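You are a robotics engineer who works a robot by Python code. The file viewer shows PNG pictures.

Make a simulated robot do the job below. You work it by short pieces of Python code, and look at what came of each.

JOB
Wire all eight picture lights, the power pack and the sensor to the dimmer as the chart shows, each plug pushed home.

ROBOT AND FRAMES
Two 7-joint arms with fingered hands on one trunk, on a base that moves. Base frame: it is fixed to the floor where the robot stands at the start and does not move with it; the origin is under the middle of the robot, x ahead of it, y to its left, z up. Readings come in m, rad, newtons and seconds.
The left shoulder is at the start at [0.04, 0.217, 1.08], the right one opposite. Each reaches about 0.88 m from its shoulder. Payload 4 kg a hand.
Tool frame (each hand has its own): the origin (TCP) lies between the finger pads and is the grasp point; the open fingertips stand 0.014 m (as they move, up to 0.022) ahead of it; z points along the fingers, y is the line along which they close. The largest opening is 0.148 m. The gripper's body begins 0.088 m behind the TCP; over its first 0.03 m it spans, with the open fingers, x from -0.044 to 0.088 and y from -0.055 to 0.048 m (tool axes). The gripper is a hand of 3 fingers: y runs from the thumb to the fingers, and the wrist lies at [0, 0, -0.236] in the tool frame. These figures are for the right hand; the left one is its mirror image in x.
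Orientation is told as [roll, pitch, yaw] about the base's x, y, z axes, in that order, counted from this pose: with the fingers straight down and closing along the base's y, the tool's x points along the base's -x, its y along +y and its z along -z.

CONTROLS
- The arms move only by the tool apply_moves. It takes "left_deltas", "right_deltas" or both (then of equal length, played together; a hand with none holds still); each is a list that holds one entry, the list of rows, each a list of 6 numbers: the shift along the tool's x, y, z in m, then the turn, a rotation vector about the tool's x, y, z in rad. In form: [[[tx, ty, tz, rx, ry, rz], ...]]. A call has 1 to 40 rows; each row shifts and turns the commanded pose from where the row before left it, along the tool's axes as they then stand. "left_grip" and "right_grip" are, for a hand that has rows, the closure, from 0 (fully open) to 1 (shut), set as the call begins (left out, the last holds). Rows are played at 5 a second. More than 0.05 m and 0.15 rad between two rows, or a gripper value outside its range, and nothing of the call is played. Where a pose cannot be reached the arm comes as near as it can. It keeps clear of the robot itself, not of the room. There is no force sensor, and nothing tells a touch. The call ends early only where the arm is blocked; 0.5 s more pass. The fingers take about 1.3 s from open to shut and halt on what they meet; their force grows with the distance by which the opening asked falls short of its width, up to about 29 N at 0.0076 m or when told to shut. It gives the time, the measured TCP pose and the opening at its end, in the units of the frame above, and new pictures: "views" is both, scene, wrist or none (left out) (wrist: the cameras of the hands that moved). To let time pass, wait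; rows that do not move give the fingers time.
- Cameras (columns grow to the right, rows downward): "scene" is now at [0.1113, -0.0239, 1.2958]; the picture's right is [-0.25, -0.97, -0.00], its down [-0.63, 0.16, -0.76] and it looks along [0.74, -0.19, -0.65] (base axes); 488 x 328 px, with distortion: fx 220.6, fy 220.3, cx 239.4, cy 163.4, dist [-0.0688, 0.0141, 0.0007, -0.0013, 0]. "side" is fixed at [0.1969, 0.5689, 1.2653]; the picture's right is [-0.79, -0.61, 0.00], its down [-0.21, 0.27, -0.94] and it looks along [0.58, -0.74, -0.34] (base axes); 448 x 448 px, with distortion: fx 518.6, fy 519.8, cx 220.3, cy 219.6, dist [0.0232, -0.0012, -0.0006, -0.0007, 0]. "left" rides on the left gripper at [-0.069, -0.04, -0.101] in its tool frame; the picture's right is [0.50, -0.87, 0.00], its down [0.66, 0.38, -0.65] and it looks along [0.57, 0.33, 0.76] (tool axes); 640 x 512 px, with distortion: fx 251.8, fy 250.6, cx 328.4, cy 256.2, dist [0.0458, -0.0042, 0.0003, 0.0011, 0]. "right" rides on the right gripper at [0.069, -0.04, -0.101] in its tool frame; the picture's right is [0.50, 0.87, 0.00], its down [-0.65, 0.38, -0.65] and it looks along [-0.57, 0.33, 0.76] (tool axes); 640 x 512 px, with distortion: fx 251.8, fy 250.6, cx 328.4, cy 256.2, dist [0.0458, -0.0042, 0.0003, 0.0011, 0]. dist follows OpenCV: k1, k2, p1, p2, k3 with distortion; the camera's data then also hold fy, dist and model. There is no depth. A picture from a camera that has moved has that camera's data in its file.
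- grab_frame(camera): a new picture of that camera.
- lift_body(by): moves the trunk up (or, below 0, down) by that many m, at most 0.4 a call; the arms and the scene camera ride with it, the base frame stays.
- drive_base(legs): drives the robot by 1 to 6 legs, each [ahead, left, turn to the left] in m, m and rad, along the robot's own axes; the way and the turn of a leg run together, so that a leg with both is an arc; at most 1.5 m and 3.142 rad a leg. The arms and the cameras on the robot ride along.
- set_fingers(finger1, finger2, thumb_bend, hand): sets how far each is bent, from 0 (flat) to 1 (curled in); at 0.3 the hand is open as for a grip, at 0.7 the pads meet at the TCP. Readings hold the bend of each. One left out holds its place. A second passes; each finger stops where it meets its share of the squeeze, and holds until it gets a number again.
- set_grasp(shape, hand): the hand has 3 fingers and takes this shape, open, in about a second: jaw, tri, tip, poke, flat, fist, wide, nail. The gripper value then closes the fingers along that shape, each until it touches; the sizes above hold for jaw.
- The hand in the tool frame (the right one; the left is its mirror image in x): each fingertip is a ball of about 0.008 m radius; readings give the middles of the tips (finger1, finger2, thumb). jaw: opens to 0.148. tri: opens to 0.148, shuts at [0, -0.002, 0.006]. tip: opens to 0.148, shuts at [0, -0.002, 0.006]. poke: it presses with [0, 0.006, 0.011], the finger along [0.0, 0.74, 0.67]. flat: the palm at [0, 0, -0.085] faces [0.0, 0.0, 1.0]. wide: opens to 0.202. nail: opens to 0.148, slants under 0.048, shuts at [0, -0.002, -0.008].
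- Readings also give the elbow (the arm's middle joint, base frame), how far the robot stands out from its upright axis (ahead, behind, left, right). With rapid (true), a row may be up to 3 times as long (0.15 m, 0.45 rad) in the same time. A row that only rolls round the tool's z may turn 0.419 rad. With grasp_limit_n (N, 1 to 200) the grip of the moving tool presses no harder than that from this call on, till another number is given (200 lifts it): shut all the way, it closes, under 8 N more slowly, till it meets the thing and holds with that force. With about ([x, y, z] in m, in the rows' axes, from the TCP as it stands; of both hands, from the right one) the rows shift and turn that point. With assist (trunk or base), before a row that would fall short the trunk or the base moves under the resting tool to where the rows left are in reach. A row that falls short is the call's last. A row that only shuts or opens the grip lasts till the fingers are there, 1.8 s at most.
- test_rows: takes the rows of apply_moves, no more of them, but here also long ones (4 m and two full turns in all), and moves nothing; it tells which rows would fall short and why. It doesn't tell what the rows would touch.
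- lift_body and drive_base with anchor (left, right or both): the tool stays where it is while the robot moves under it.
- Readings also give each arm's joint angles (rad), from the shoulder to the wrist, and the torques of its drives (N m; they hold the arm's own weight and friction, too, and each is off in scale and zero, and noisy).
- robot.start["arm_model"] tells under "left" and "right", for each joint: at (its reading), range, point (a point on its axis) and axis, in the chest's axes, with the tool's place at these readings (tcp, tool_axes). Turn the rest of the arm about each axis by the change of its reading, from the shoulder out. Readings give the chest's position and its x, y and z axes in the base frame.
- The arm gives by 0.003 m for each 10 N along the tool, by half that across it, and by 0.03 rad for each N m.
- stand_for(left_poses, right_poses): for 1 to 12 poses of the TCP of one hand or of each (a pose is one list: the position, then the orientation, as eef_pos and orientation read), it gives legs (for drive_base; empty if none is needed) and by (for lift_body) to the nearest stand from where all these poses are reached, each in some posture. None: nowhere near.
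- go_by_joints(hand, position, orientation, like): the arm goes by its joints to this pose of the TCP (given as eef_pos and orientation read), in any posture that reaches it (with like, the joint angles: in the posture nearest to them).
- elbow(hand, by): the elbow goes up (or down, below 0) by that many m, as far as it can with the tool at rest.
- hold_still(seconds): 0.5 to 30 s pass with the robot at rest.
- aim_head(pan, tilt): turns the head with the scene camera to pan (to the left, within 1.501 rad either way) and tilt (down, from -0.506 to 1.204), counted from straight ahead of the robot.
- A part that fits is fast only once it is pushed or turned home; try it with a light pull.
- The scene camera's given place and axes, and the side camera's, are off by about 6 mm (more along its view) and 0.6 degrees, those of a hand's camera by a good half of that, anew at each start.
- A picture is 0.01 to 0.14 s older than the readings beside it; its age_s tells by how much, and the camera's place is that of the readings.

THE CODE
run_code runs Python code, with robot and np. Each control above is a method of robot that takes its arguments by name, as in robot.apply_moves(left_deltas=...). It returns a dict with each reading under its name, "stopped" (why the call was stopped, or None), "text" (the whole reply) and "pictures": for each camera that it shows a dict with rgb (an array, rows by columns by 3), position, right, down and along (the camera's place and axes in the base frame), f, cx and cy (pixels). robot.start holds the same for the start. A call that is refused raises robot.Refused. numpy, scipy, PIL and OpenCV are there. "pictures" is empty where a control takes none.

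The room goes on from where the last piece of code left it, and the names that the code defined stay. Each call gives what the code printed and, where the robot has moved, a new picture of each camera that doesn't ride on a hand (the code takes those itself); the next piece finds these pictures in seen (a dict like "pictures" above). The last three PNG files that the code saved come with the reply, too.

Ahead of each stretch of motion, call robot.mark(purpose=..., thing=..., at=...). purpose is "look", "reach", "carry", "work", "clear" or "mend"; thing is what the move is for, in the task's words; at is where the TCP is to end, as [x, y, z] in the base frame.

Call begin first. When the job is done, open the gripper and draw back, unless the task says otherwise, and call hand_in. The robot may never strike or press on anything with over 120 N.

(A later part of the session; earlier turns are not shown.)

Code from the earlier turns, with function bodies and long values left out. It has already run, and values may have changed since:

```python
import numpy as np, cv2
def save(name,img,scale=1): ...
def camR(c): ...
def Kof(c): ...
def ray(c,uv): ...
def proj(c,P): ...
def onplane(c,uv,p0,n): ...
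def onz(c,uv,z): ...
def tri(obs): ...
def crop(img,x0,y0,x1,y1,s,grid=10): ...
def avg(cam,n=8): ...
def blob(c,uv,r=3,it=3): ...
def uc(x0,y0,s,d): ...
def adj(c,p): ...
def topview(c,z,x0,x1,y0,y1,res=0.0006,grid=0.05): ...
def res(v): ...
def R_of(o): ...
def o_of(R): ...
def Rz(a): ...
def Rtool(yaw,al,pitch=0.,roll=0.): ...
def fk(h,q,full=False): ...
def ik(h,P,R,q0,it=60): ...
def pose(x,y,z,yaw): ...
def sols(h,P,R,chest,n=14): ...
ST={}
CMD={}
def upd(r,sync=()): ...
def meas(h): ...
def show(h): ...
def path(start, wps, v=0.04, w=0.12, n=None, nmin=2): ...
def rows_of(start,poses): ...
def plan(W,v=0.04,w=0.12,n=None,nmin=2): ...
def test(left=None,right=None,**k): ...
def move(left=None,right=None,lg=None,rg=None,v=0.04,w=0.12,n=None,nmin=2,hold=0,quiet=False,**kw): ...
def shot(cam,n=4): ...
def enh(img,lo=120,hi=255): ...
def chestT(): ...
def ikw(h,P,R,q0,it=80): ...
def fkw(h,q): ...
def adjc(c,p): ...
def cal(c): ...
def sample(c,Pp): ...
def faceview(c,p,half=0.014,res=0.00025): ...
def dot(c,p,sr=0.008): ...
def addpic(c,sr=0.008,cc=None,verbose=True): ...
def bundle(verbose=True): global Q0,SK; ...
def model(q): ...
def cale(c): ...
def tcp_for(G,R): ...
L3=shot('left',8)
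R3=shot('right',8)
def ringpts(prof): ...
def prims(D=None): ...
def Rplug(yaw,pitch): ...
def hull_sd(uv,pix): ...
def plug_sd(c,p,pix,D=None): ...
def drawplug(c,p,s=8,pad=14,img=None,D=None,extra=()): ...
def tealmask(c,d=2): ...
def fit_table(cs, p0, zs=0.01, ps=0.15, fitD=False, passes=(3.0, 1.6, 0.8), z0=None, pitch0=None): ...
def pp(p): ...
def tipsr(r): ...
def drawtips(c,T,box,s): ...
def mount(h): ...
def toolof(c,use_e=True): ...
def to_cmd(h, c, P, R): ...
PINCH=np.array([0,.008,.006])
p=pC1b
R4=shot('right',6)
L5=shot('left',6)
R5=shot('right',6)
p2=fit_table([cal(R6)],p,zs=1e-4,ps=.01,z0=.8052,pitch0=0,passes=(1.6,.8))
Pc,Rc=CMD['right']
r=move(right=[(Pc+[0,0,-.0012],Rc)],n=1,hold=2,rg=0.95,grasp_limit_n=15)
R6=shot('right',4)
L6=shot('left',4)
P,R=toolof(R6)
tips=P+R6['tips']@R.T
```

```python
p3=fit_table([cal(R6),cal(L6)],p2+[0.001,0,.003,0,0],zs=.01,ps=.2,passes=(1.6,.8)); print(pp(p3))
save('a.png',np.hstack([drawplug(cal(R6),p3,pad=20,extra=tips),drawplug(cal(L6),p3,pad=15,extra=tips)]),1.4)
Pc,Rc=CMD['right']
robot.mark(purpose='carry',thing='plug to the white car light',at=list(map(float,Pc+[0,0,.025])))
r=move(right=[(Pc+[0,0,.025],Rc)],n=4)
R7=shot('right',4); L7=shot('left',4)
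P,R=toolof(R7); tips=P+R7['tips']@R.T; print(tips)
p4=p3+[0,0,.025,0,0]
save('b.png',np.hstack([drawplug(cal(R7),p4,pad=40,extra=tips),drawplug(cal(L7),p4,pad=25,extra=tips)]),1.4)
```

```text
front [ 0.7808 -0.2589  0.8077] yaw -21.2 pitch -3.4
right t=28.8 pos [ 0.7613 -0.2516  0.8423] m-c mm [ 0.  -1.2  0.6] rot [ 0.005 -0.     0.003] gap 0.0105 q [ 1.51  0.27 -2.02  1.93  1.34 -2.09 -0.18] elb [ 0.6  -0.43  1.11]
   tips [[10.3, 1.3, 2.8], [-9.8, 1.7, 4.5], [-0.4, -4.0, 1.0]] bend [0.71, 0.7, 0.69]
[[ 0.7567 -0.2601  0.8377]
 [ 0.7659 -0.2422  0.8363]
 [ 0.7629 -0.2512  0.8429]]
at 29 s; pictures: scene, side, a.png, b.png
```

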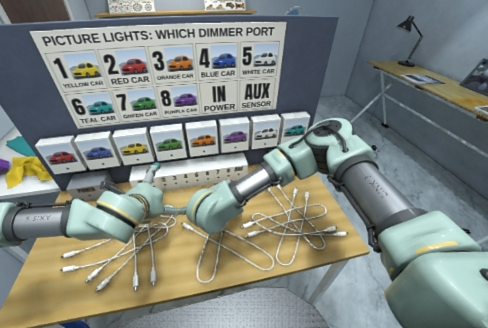

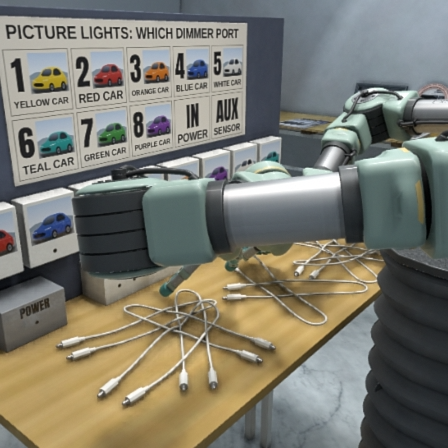

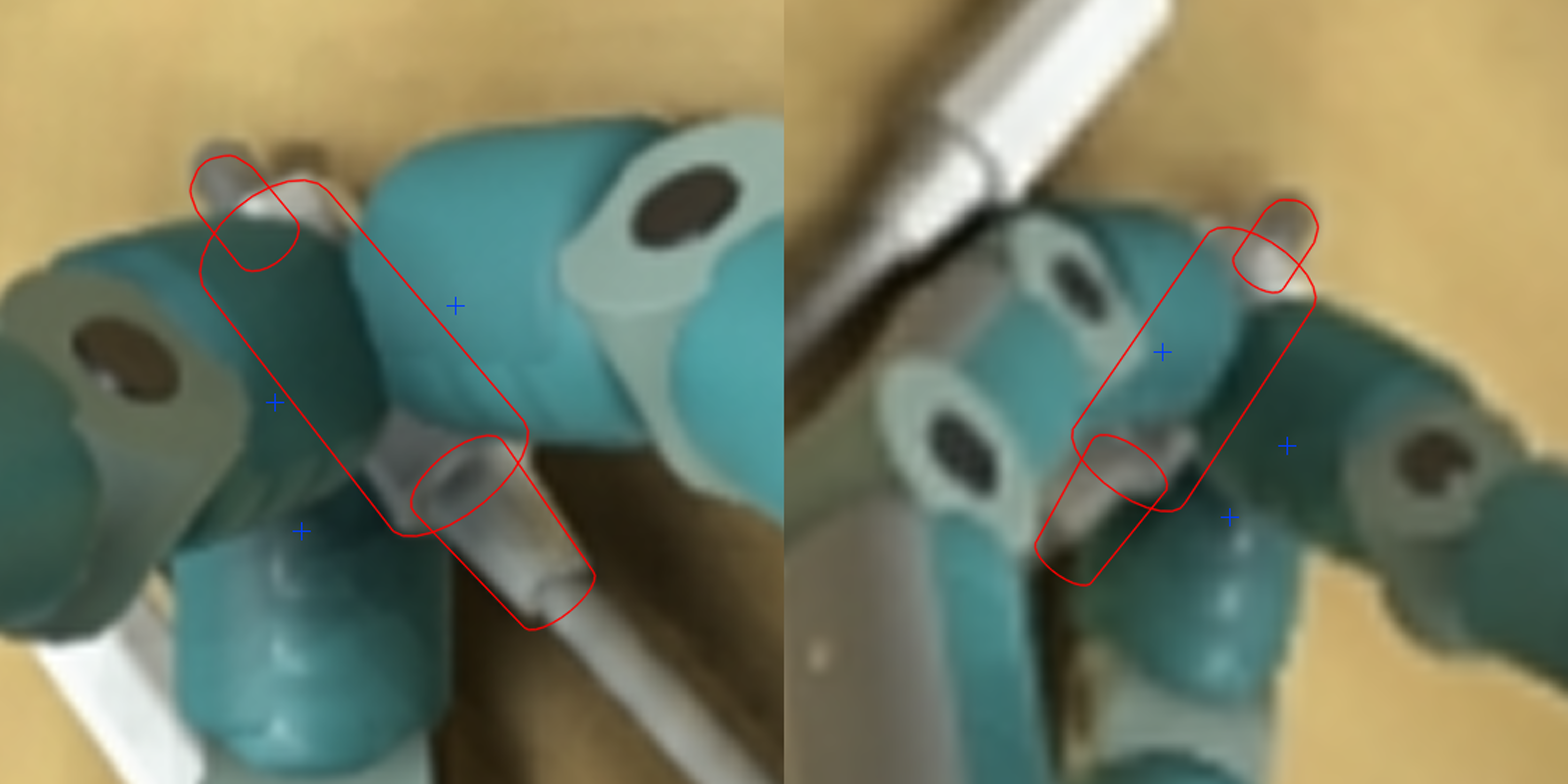

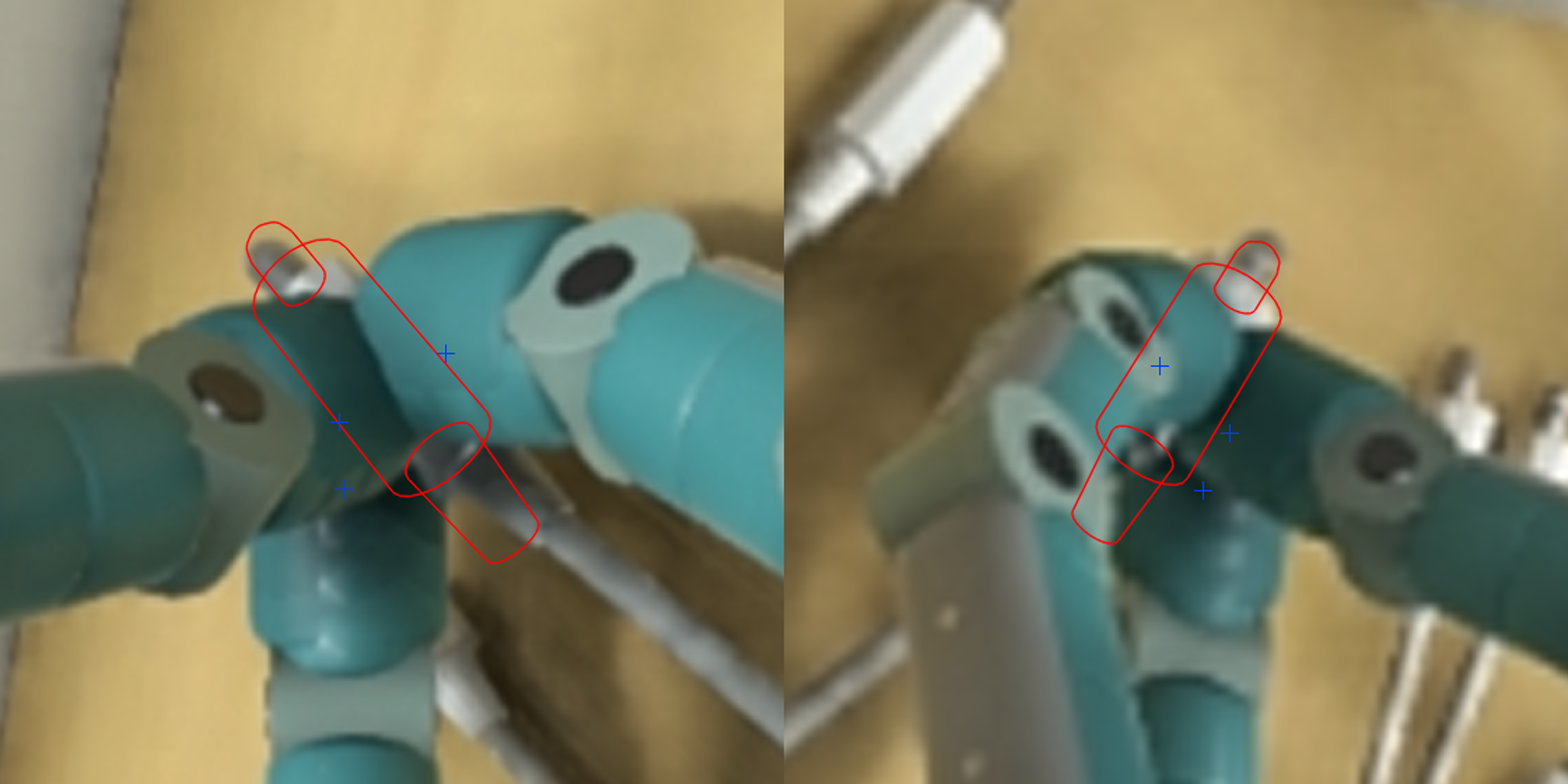

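```python
upd(robot.hold_still(seconds=3)); show('right')
R8=shot('right',4); L8=shot('left',4)
save('a.png',np.hstack([crop(c['rgb'],280,180,400,290,7,20) for c in(R7,R8)]))
save('b.png',np.hstack([L8['rgb'],R8['rgb']]),1.4)
```

```text
right t=31.8 pos [ 0.7613 -0.2519  0.8418] m-c mm [ 0.  -1.5  0.1] rot [ 0.005 -0.     0.003] gap 0.0117 q [ 1.51  0.27 -2.02  1.93  1.34 -2.09 -0.18] elb [ 0.6  -0.43  1.11]
   tips [[10.1, 0.1, 3.2], [-9.8, 1.7, 4.5], [-0.4, -4.0, 1.0]] bend [0.71, 0.7, 0.68]
at 32 s; pictures: scene, side, a.png, b.png
```

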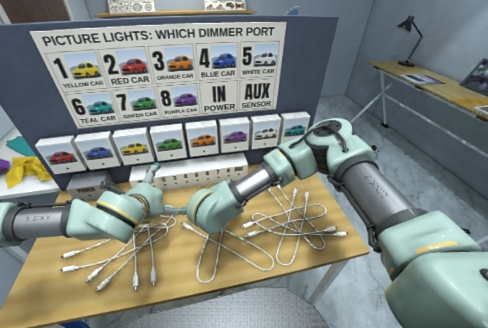

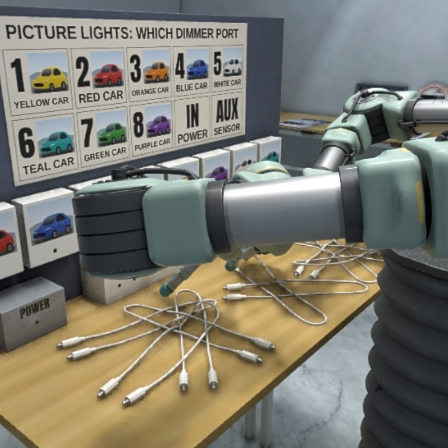

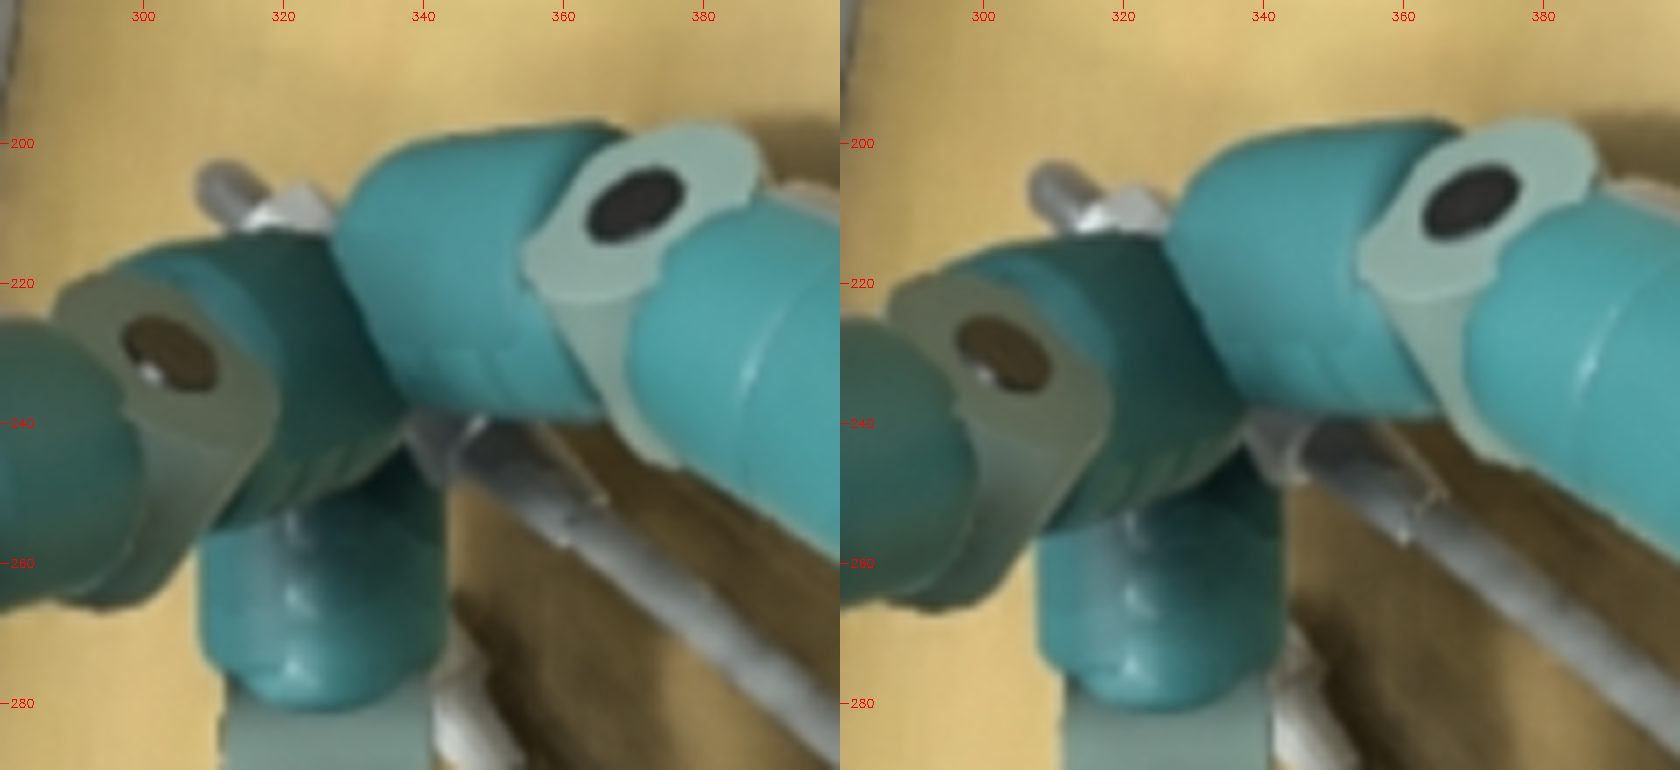

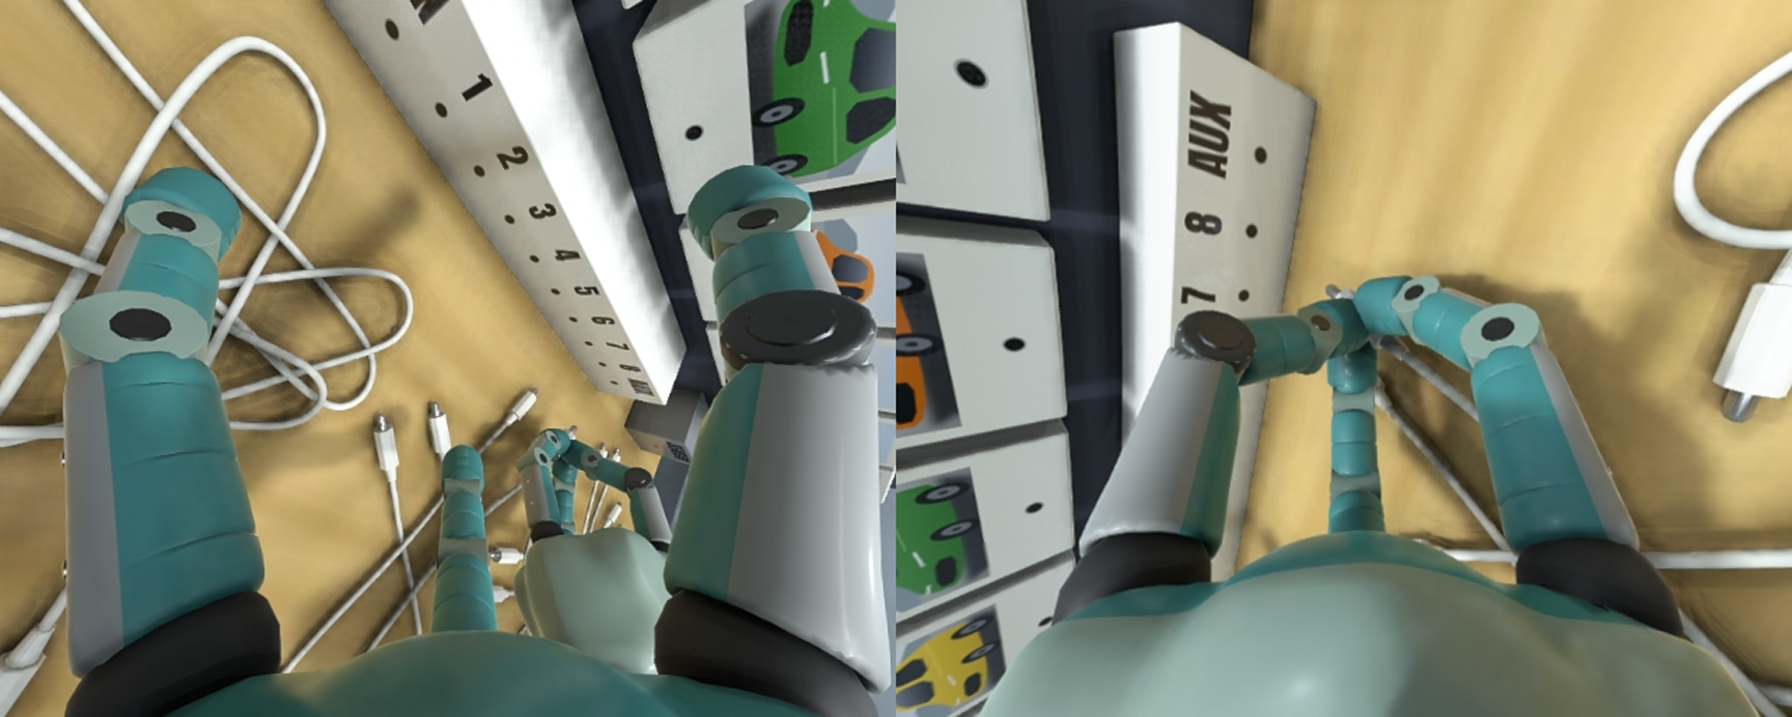

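```python
Pc,Rc=CMD['right']
robot.mark(purpose='mend',thing='plug of the middle cable: grip anew',at=list(map(float,Pc+[0,0,-.024])))
r=move(right=[(Pc+[0,0,-.0245],Rc)],n=4)
r=move(right=[CMD['right']],n=1,rg=0.86)
R6=shot('right',4); L6=shot('left',4)
p2=fit_table([cal(R6)],p2,zs=1e-4,ps=.01,z0=.8052,pitch0=0,passes=(2.5,1.6,.8)); print(pp(p2))
P,R=toolof(R6); tips=P+R6['tips']@R.T; print(tips, Rz(p2[3]).T@(p2[:3]-(P+R@PINCH)))
save('a.png',np.hstack([drawplug(cal(R6),p2,pad=40,extra=tips),drawplug(cal(L6),p2,pad=25,extra=tips)]),1.4)
```

```text
right t=33.2 pos [ 0.7614 -0.2487  0.8169] m-c mm [ 0.1  1.7 -0.3] rot [0.003 0.    0.003] gap 0.0117 q [ 1.46  0.26 -2.03  1.88  1.28 -2.06 -0.19] elb [ 0.6  -0.43  1.09]
   tips [[10.1, 0.1, 3.2], [-9.8, 1.7, 4.5], [-0.4, -4.0, 1.0]] bend [0.71, 0.7, 0.68]
right t=34.5 pos [ 0.7602 -0.25    0.8196] m-c mm [-1.1  0.4  2.4] rot [ 0.001 -0.002  0.004] gap 0.0209 q [ 1.46  0.26 -2.03  1.89  1.28 -2.07 -0.19] elb [ 0.6  -0.43  1.09]
   tips [[16.4, 7.7, 6.5], [-15.5, 7.8, 4.6], [-0.1, -18.8, 5.9]] bend [0.65, 0.65, 0.65]
front [ 0.7794 -0.2566  0.8052] yaw -19.4 pitch -0.2
[[ 0.7538 -0.2645  0.8073]
 [ 0.7654 -0.2348  0.8085]
 [ 0.7756 -0.2562  0.828 ]] [ 0.0208 -0.0004 -0.0022]
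at 34 s; pictures: scene, side, a.png
```

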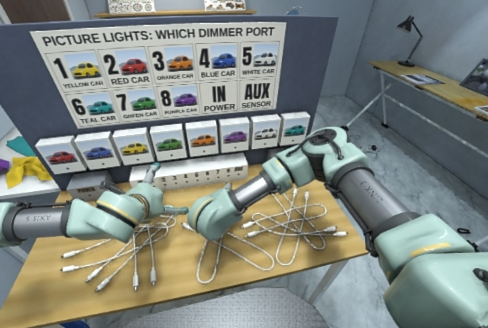

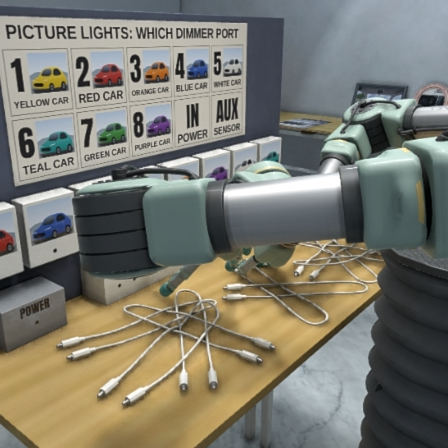

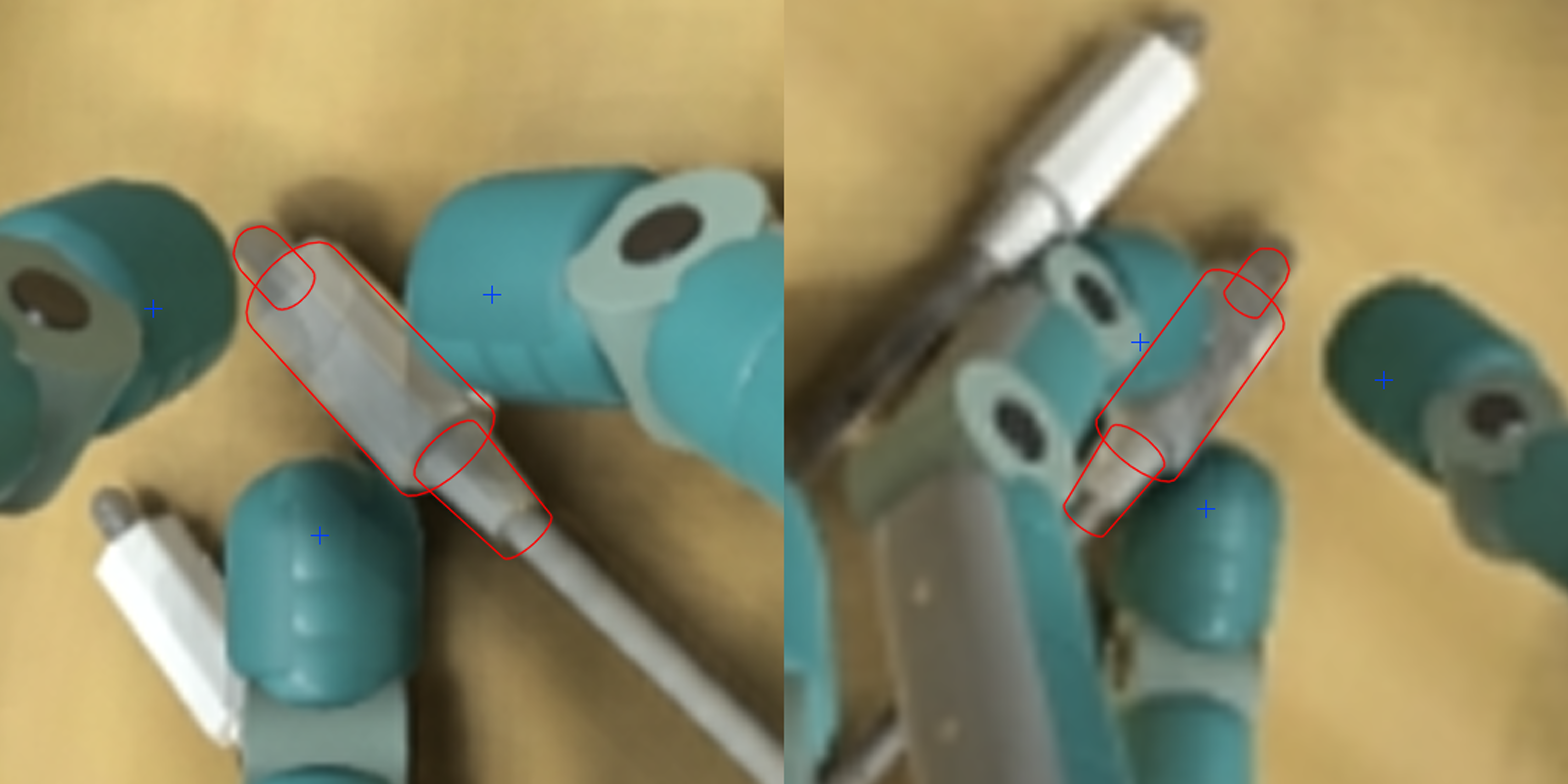

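```python
r=upd(robot.set_fingers(finger1=.69,finger2=.69,hand='right')); show('right'); print(r['text'][:300])
R7=shot('right',4); L7=shot('left',4)
P,R=toolof(R7); tips=P+R7['tips']@R.T; print(tips)
p3=fit_table([cal(R7),cal(L7)],p2+[0.001,0,.002,0,0],zs=.01,ps=.2,passes=(1.6,.8)); print(pp(p3))
save('a.png',np.hstack([drawplug(cal(R7),p3,pad=40,extra=tips),drawplug(cal(L7),p3,pad=25,extra=tips)]),1.4)
```

```text
right t=35.7 pos [ 0.7611 -0.2502  0.8181] m-c mm [-0.2  0.2  0.9] rot [ 0.003 -0.001  0.004] gap 0.0137 q [ 1.46  0.26 -2.03  1.89  1.28 -2.06 -0.19] elb [ 0.6  -0.43  1.09]
   tips [[14.5, 6.4, 6.7], [-8.6, 5.3, 6.7], [-0.1, -18.8, 5.9]] bend [0.65, 0.68, 0.65]
time_s: 35.7
left_eef_pos: [0.7494, -0.0482, 0.8999]
left_orientation: [-0.873, 0.0, 1.393]
left_finger_gap: 0.1479
left_shape: jaw
left_bend: [0.3, 0.3, 0.3]
left_fingertips: [[-0.0708, 0.041, 0.0056], [0.0711, 0.041, 0.0066], [-0.0005, -0.0821, 0.007]]
left_joint angles: [1.405, 0.616, -1.709, 2.2
[[ 0.7564 -0.2636  0.8074]
 [ 0.7664 -0.2427  0.8083]
 [ 0.7766 -0.2566  0.8272]]
front [ 0.7807 -0.2605  0.8047] yaw -20.6 pitch -3.0
at 36 s; pictures: scene, side, a.png
```

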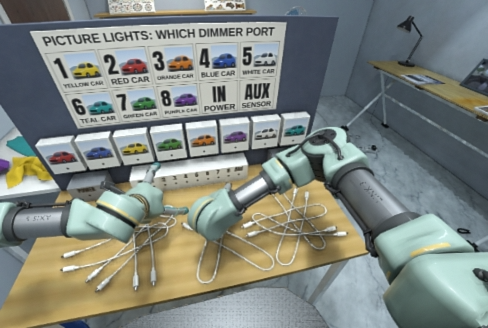

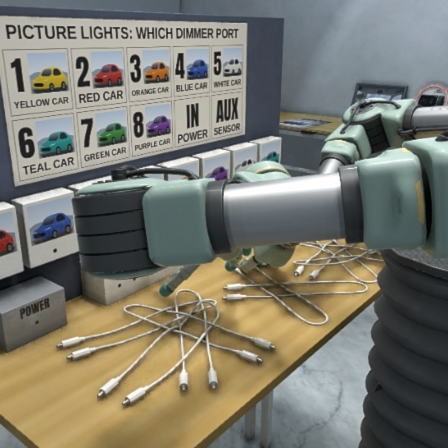

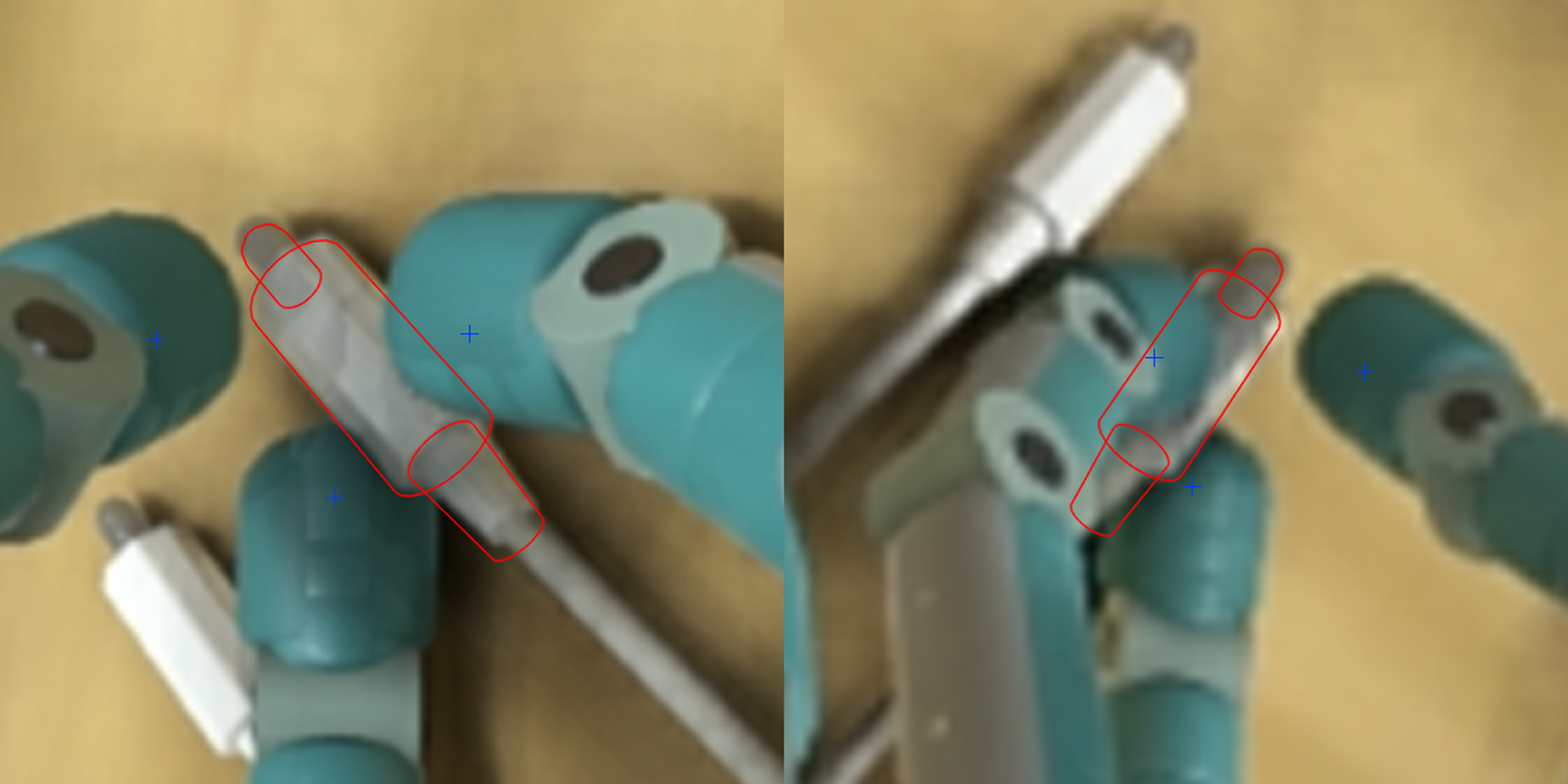

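```python
Pc,Rc=CMD['right']
robot.mark(purpose='carry',thing='plug to the white car light',at=list(map(float,Pc+[0,0,.03])))
r=move(right=[(Pc+[0,0,.03],Rc)],n=4)
R8=shot('right',4); L8=shot('left',4)
P,R=toolof(R8); tips=P+R8['tips']@R.T; print(tips)
p4=fit_table([cal(R8),cal(L8)],p3+[0,0,.03,0,0.1],zs=.02,ps=.5,passes=(3,1.6,.8)); print(pp(p4))
save('a.png',np.hstack([drawplug(cal(R8),p4,pad=40,extra=tips),drawplug(cal(L8),p4,pad=25,extra=tips)]),1.4)
```

```text
right t=37.1 pos [ 0.7611 -0.2509  0.8467] m-c mm [-0.2 -0.5 -0.5] rot [ 0.005 -0.002  0.004] gap 0.015 q [ 1.52  0.27 -2.01  1.93  1.35 -2.09 -0.18] elb [ 0.6  -0.43  1.12]
   tips [[13.2, 8.5, 8.4], [-7.9, 3.3, 6.2], [-0.1, -18.8, 5.9]] bend [0.65, 0.69, 0.65]
[[ 0.7568 -0.2619  0.8338]
 [ 0.7669 -0.2433  0.8392]
 [ 0.7764 -0.2561  0.8563]]
front [ 0.7674 -0.254   0.8202] yaw 1.3 pitch -14.6
at 38 s; pictures: scene, side, a.png
```

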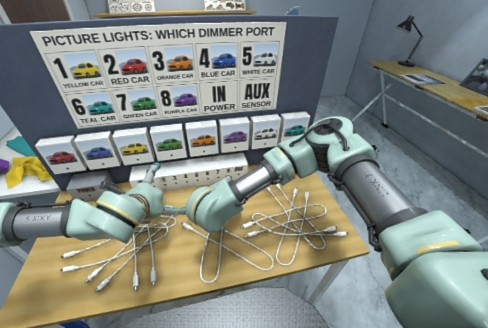

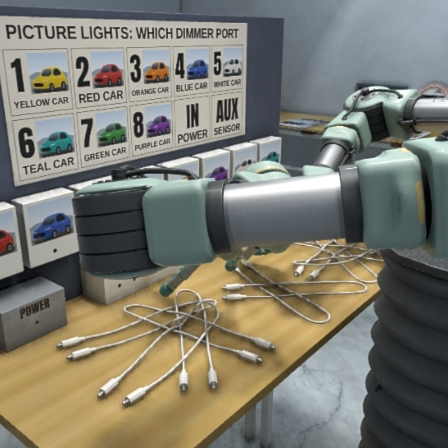

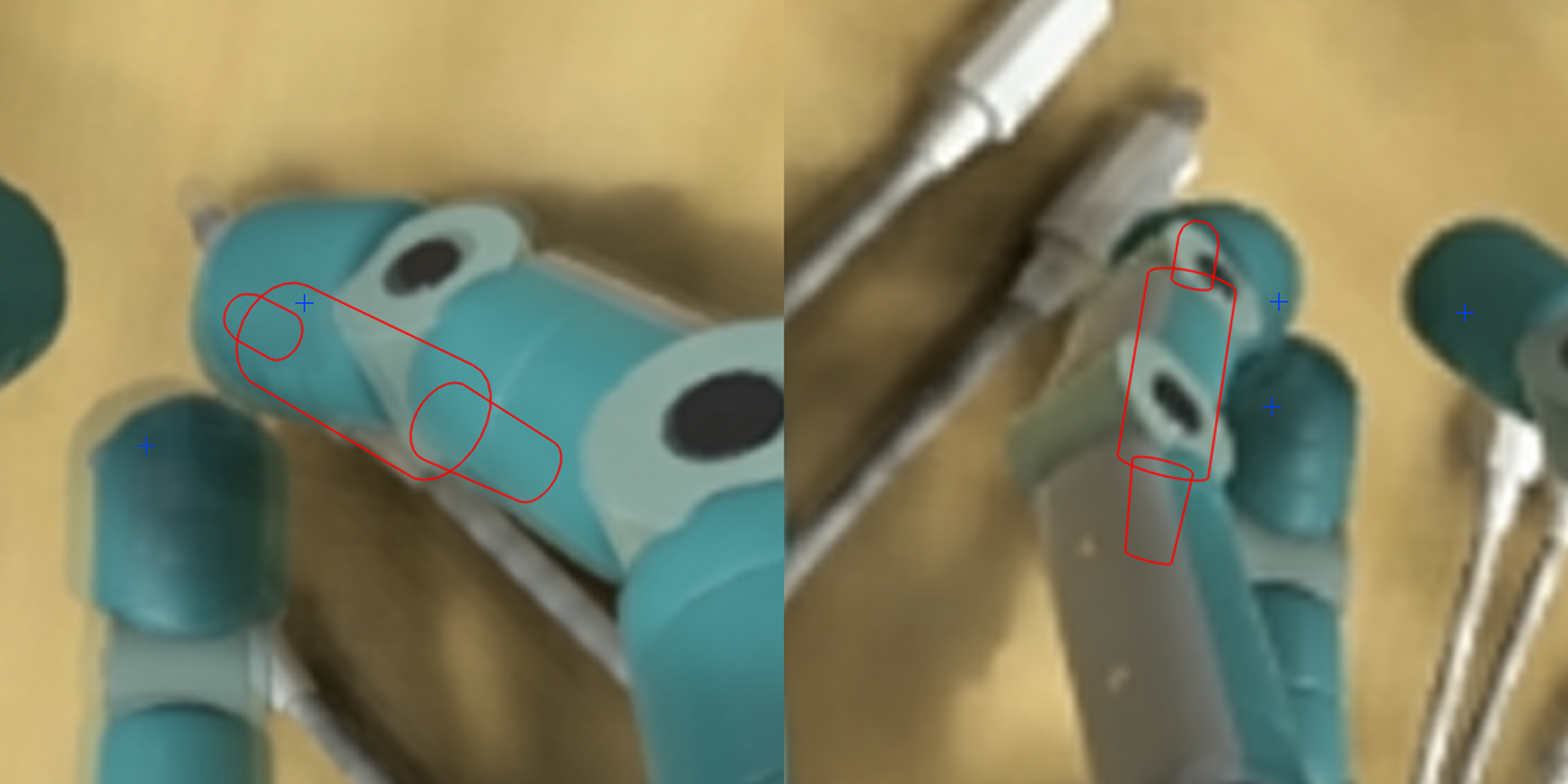

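```python
upd(robot.hold_still(seconds=0.5)); show('right')
R8=shot('right',4); L8=shot('left',6)
p2=fit_table([cal(L8)],p3,zs=1e-4,ps=.01,z0=.8052,pitch0=0,passes=(3,1.6,.8)); print(pp(p2))
save('a.png',np.hstack([drawplug(cal(R8),p2,pad=40),drawplug(cal(L8),p2,pad=25)]),1.4)
save('b.png',np.hstack([crop(L3['rgb'],255,280,325,340,12),crop(R3['rgb'],540,160,640,290,6)[:720]]))
```

```text
right t=38.0 pos [ 0.7612 -0.2509  0.8467] m-c mm [-0.1 -0.5 -0.5] rot [ 0.005 -0.002  0.004] gap 0.0123 q [ 1.52  0.27 -2.01  1.93  1.35 -2.09 -0.18] elb [ 0.6  -0.43  1.12]
   tips [[10.6, 7.0, 5.9], [-9.3, 5.2, 6.1], [-0.1, -18.8, 5.9]] bend [0.68, 0.69, 0.65]
front [ 0.7858 -0.2585  0.8052] yaw -26.2 pitch -0.1
at 38 s; pictures: scene, side, a.png, b.png
```

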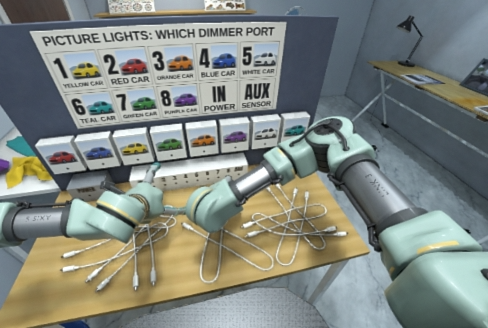

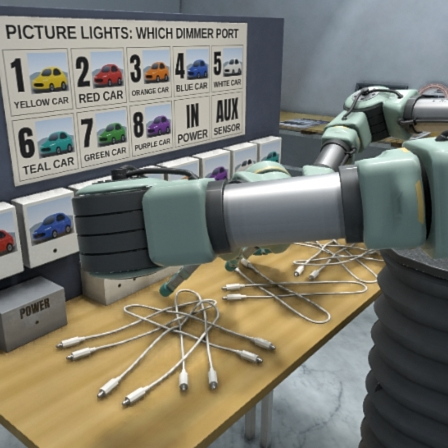

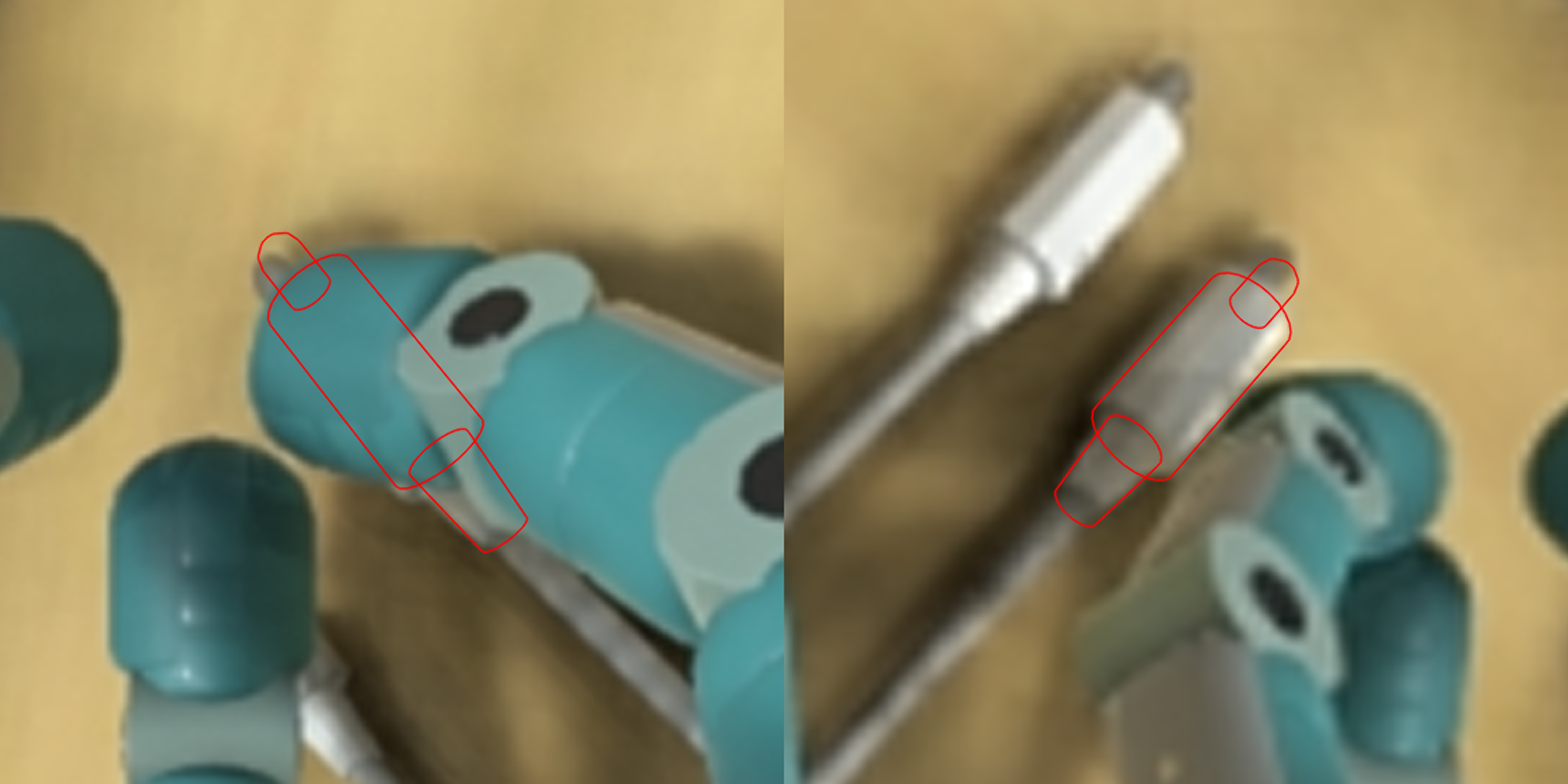

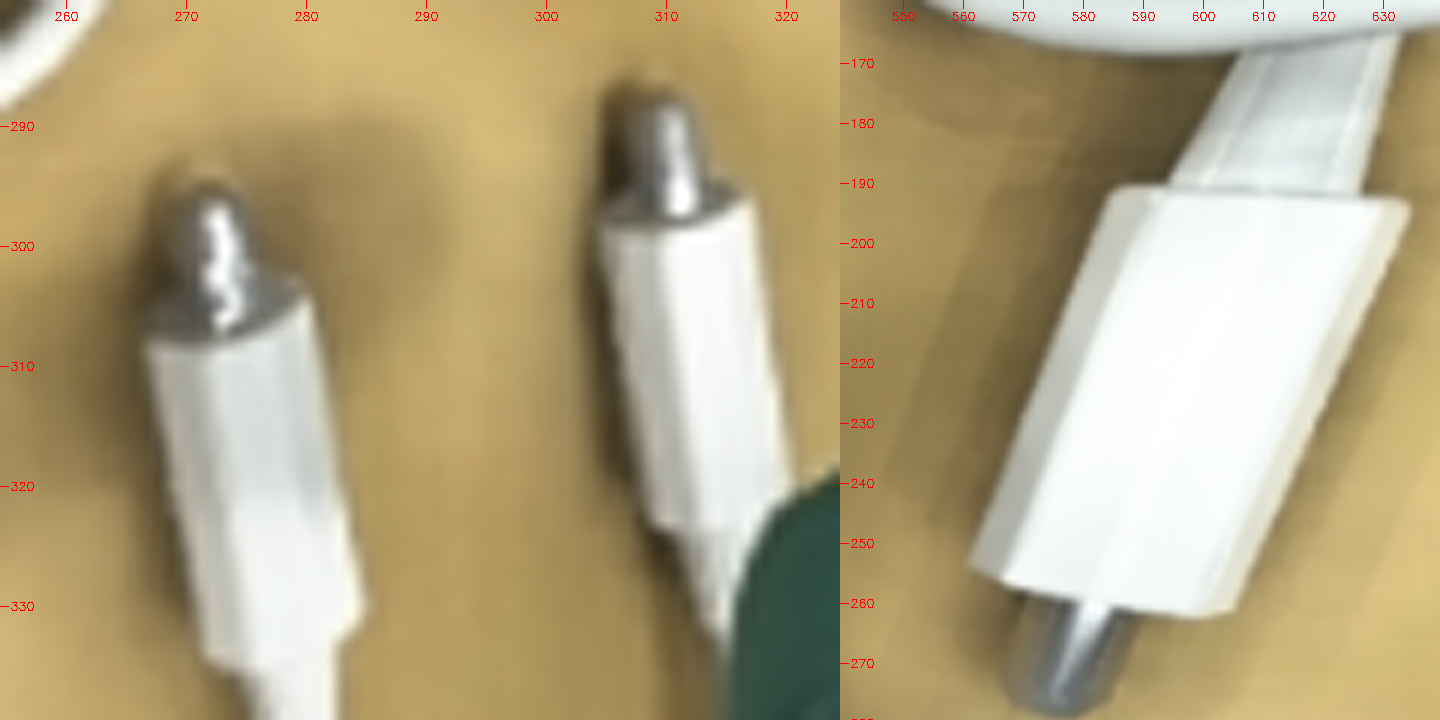

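```python
robot.mark(purpose='reach',thing='plug of the middle cable for port 5',at=list(map(float,CMD['left'][0])))
r=upd(robot.set_grasp(shape='nail',hand='left')); show('left')
r=move(left=[CMD['left']],n=1,lg=0.85)
L9=shot('left',6); R9=shot('right',4); D9=shot('side',4)
c=cal(L9); c['tcp']=toolof(L9)
save('a.png',drawtips(c,L9['tips'],(170,170,490,400),5))
save('b.png',np.hstack([L9['rgb'],R9['rgb']]),1.4)
```

```text
left t=38.9 pos [ 0.7495 -0.0484  0.8999] m-c mm [-0.5  1.6 -0.1] rot [ 0.     0.002 -0.003] gap 0.1479 q [ 1.4   0.62 -1.71  2.22  0.95 -1.69 -1.06] elb [0.55 0.26 1.09]
   tips [[-70.8, 41.0, 5.6], [71.1, 41.0, 6.6], [-0.5, -82.1, 7.0]] bend [0.3, 0.3, 0.3]
left t=41.8 pos [ 0.7495 -0.0484  0.8998] m-c mm [-0.5  1.6 -0.2] rot [ 0.     0.002 -0.003] gap 0.022 q [ 1.4   0.62 -1.71  2.22  0.95 -1.69 -1.06] elb [0.55 0.26 1.09]
   tips [[-13.8, 9.1, -9.2], [14.8, 8.4, -8.6], [0.0, -18.8, -8.7]] bend [0.71, 0.71, 0.57]
at 42 s; pictures: scene, side, a.png, b.png
```

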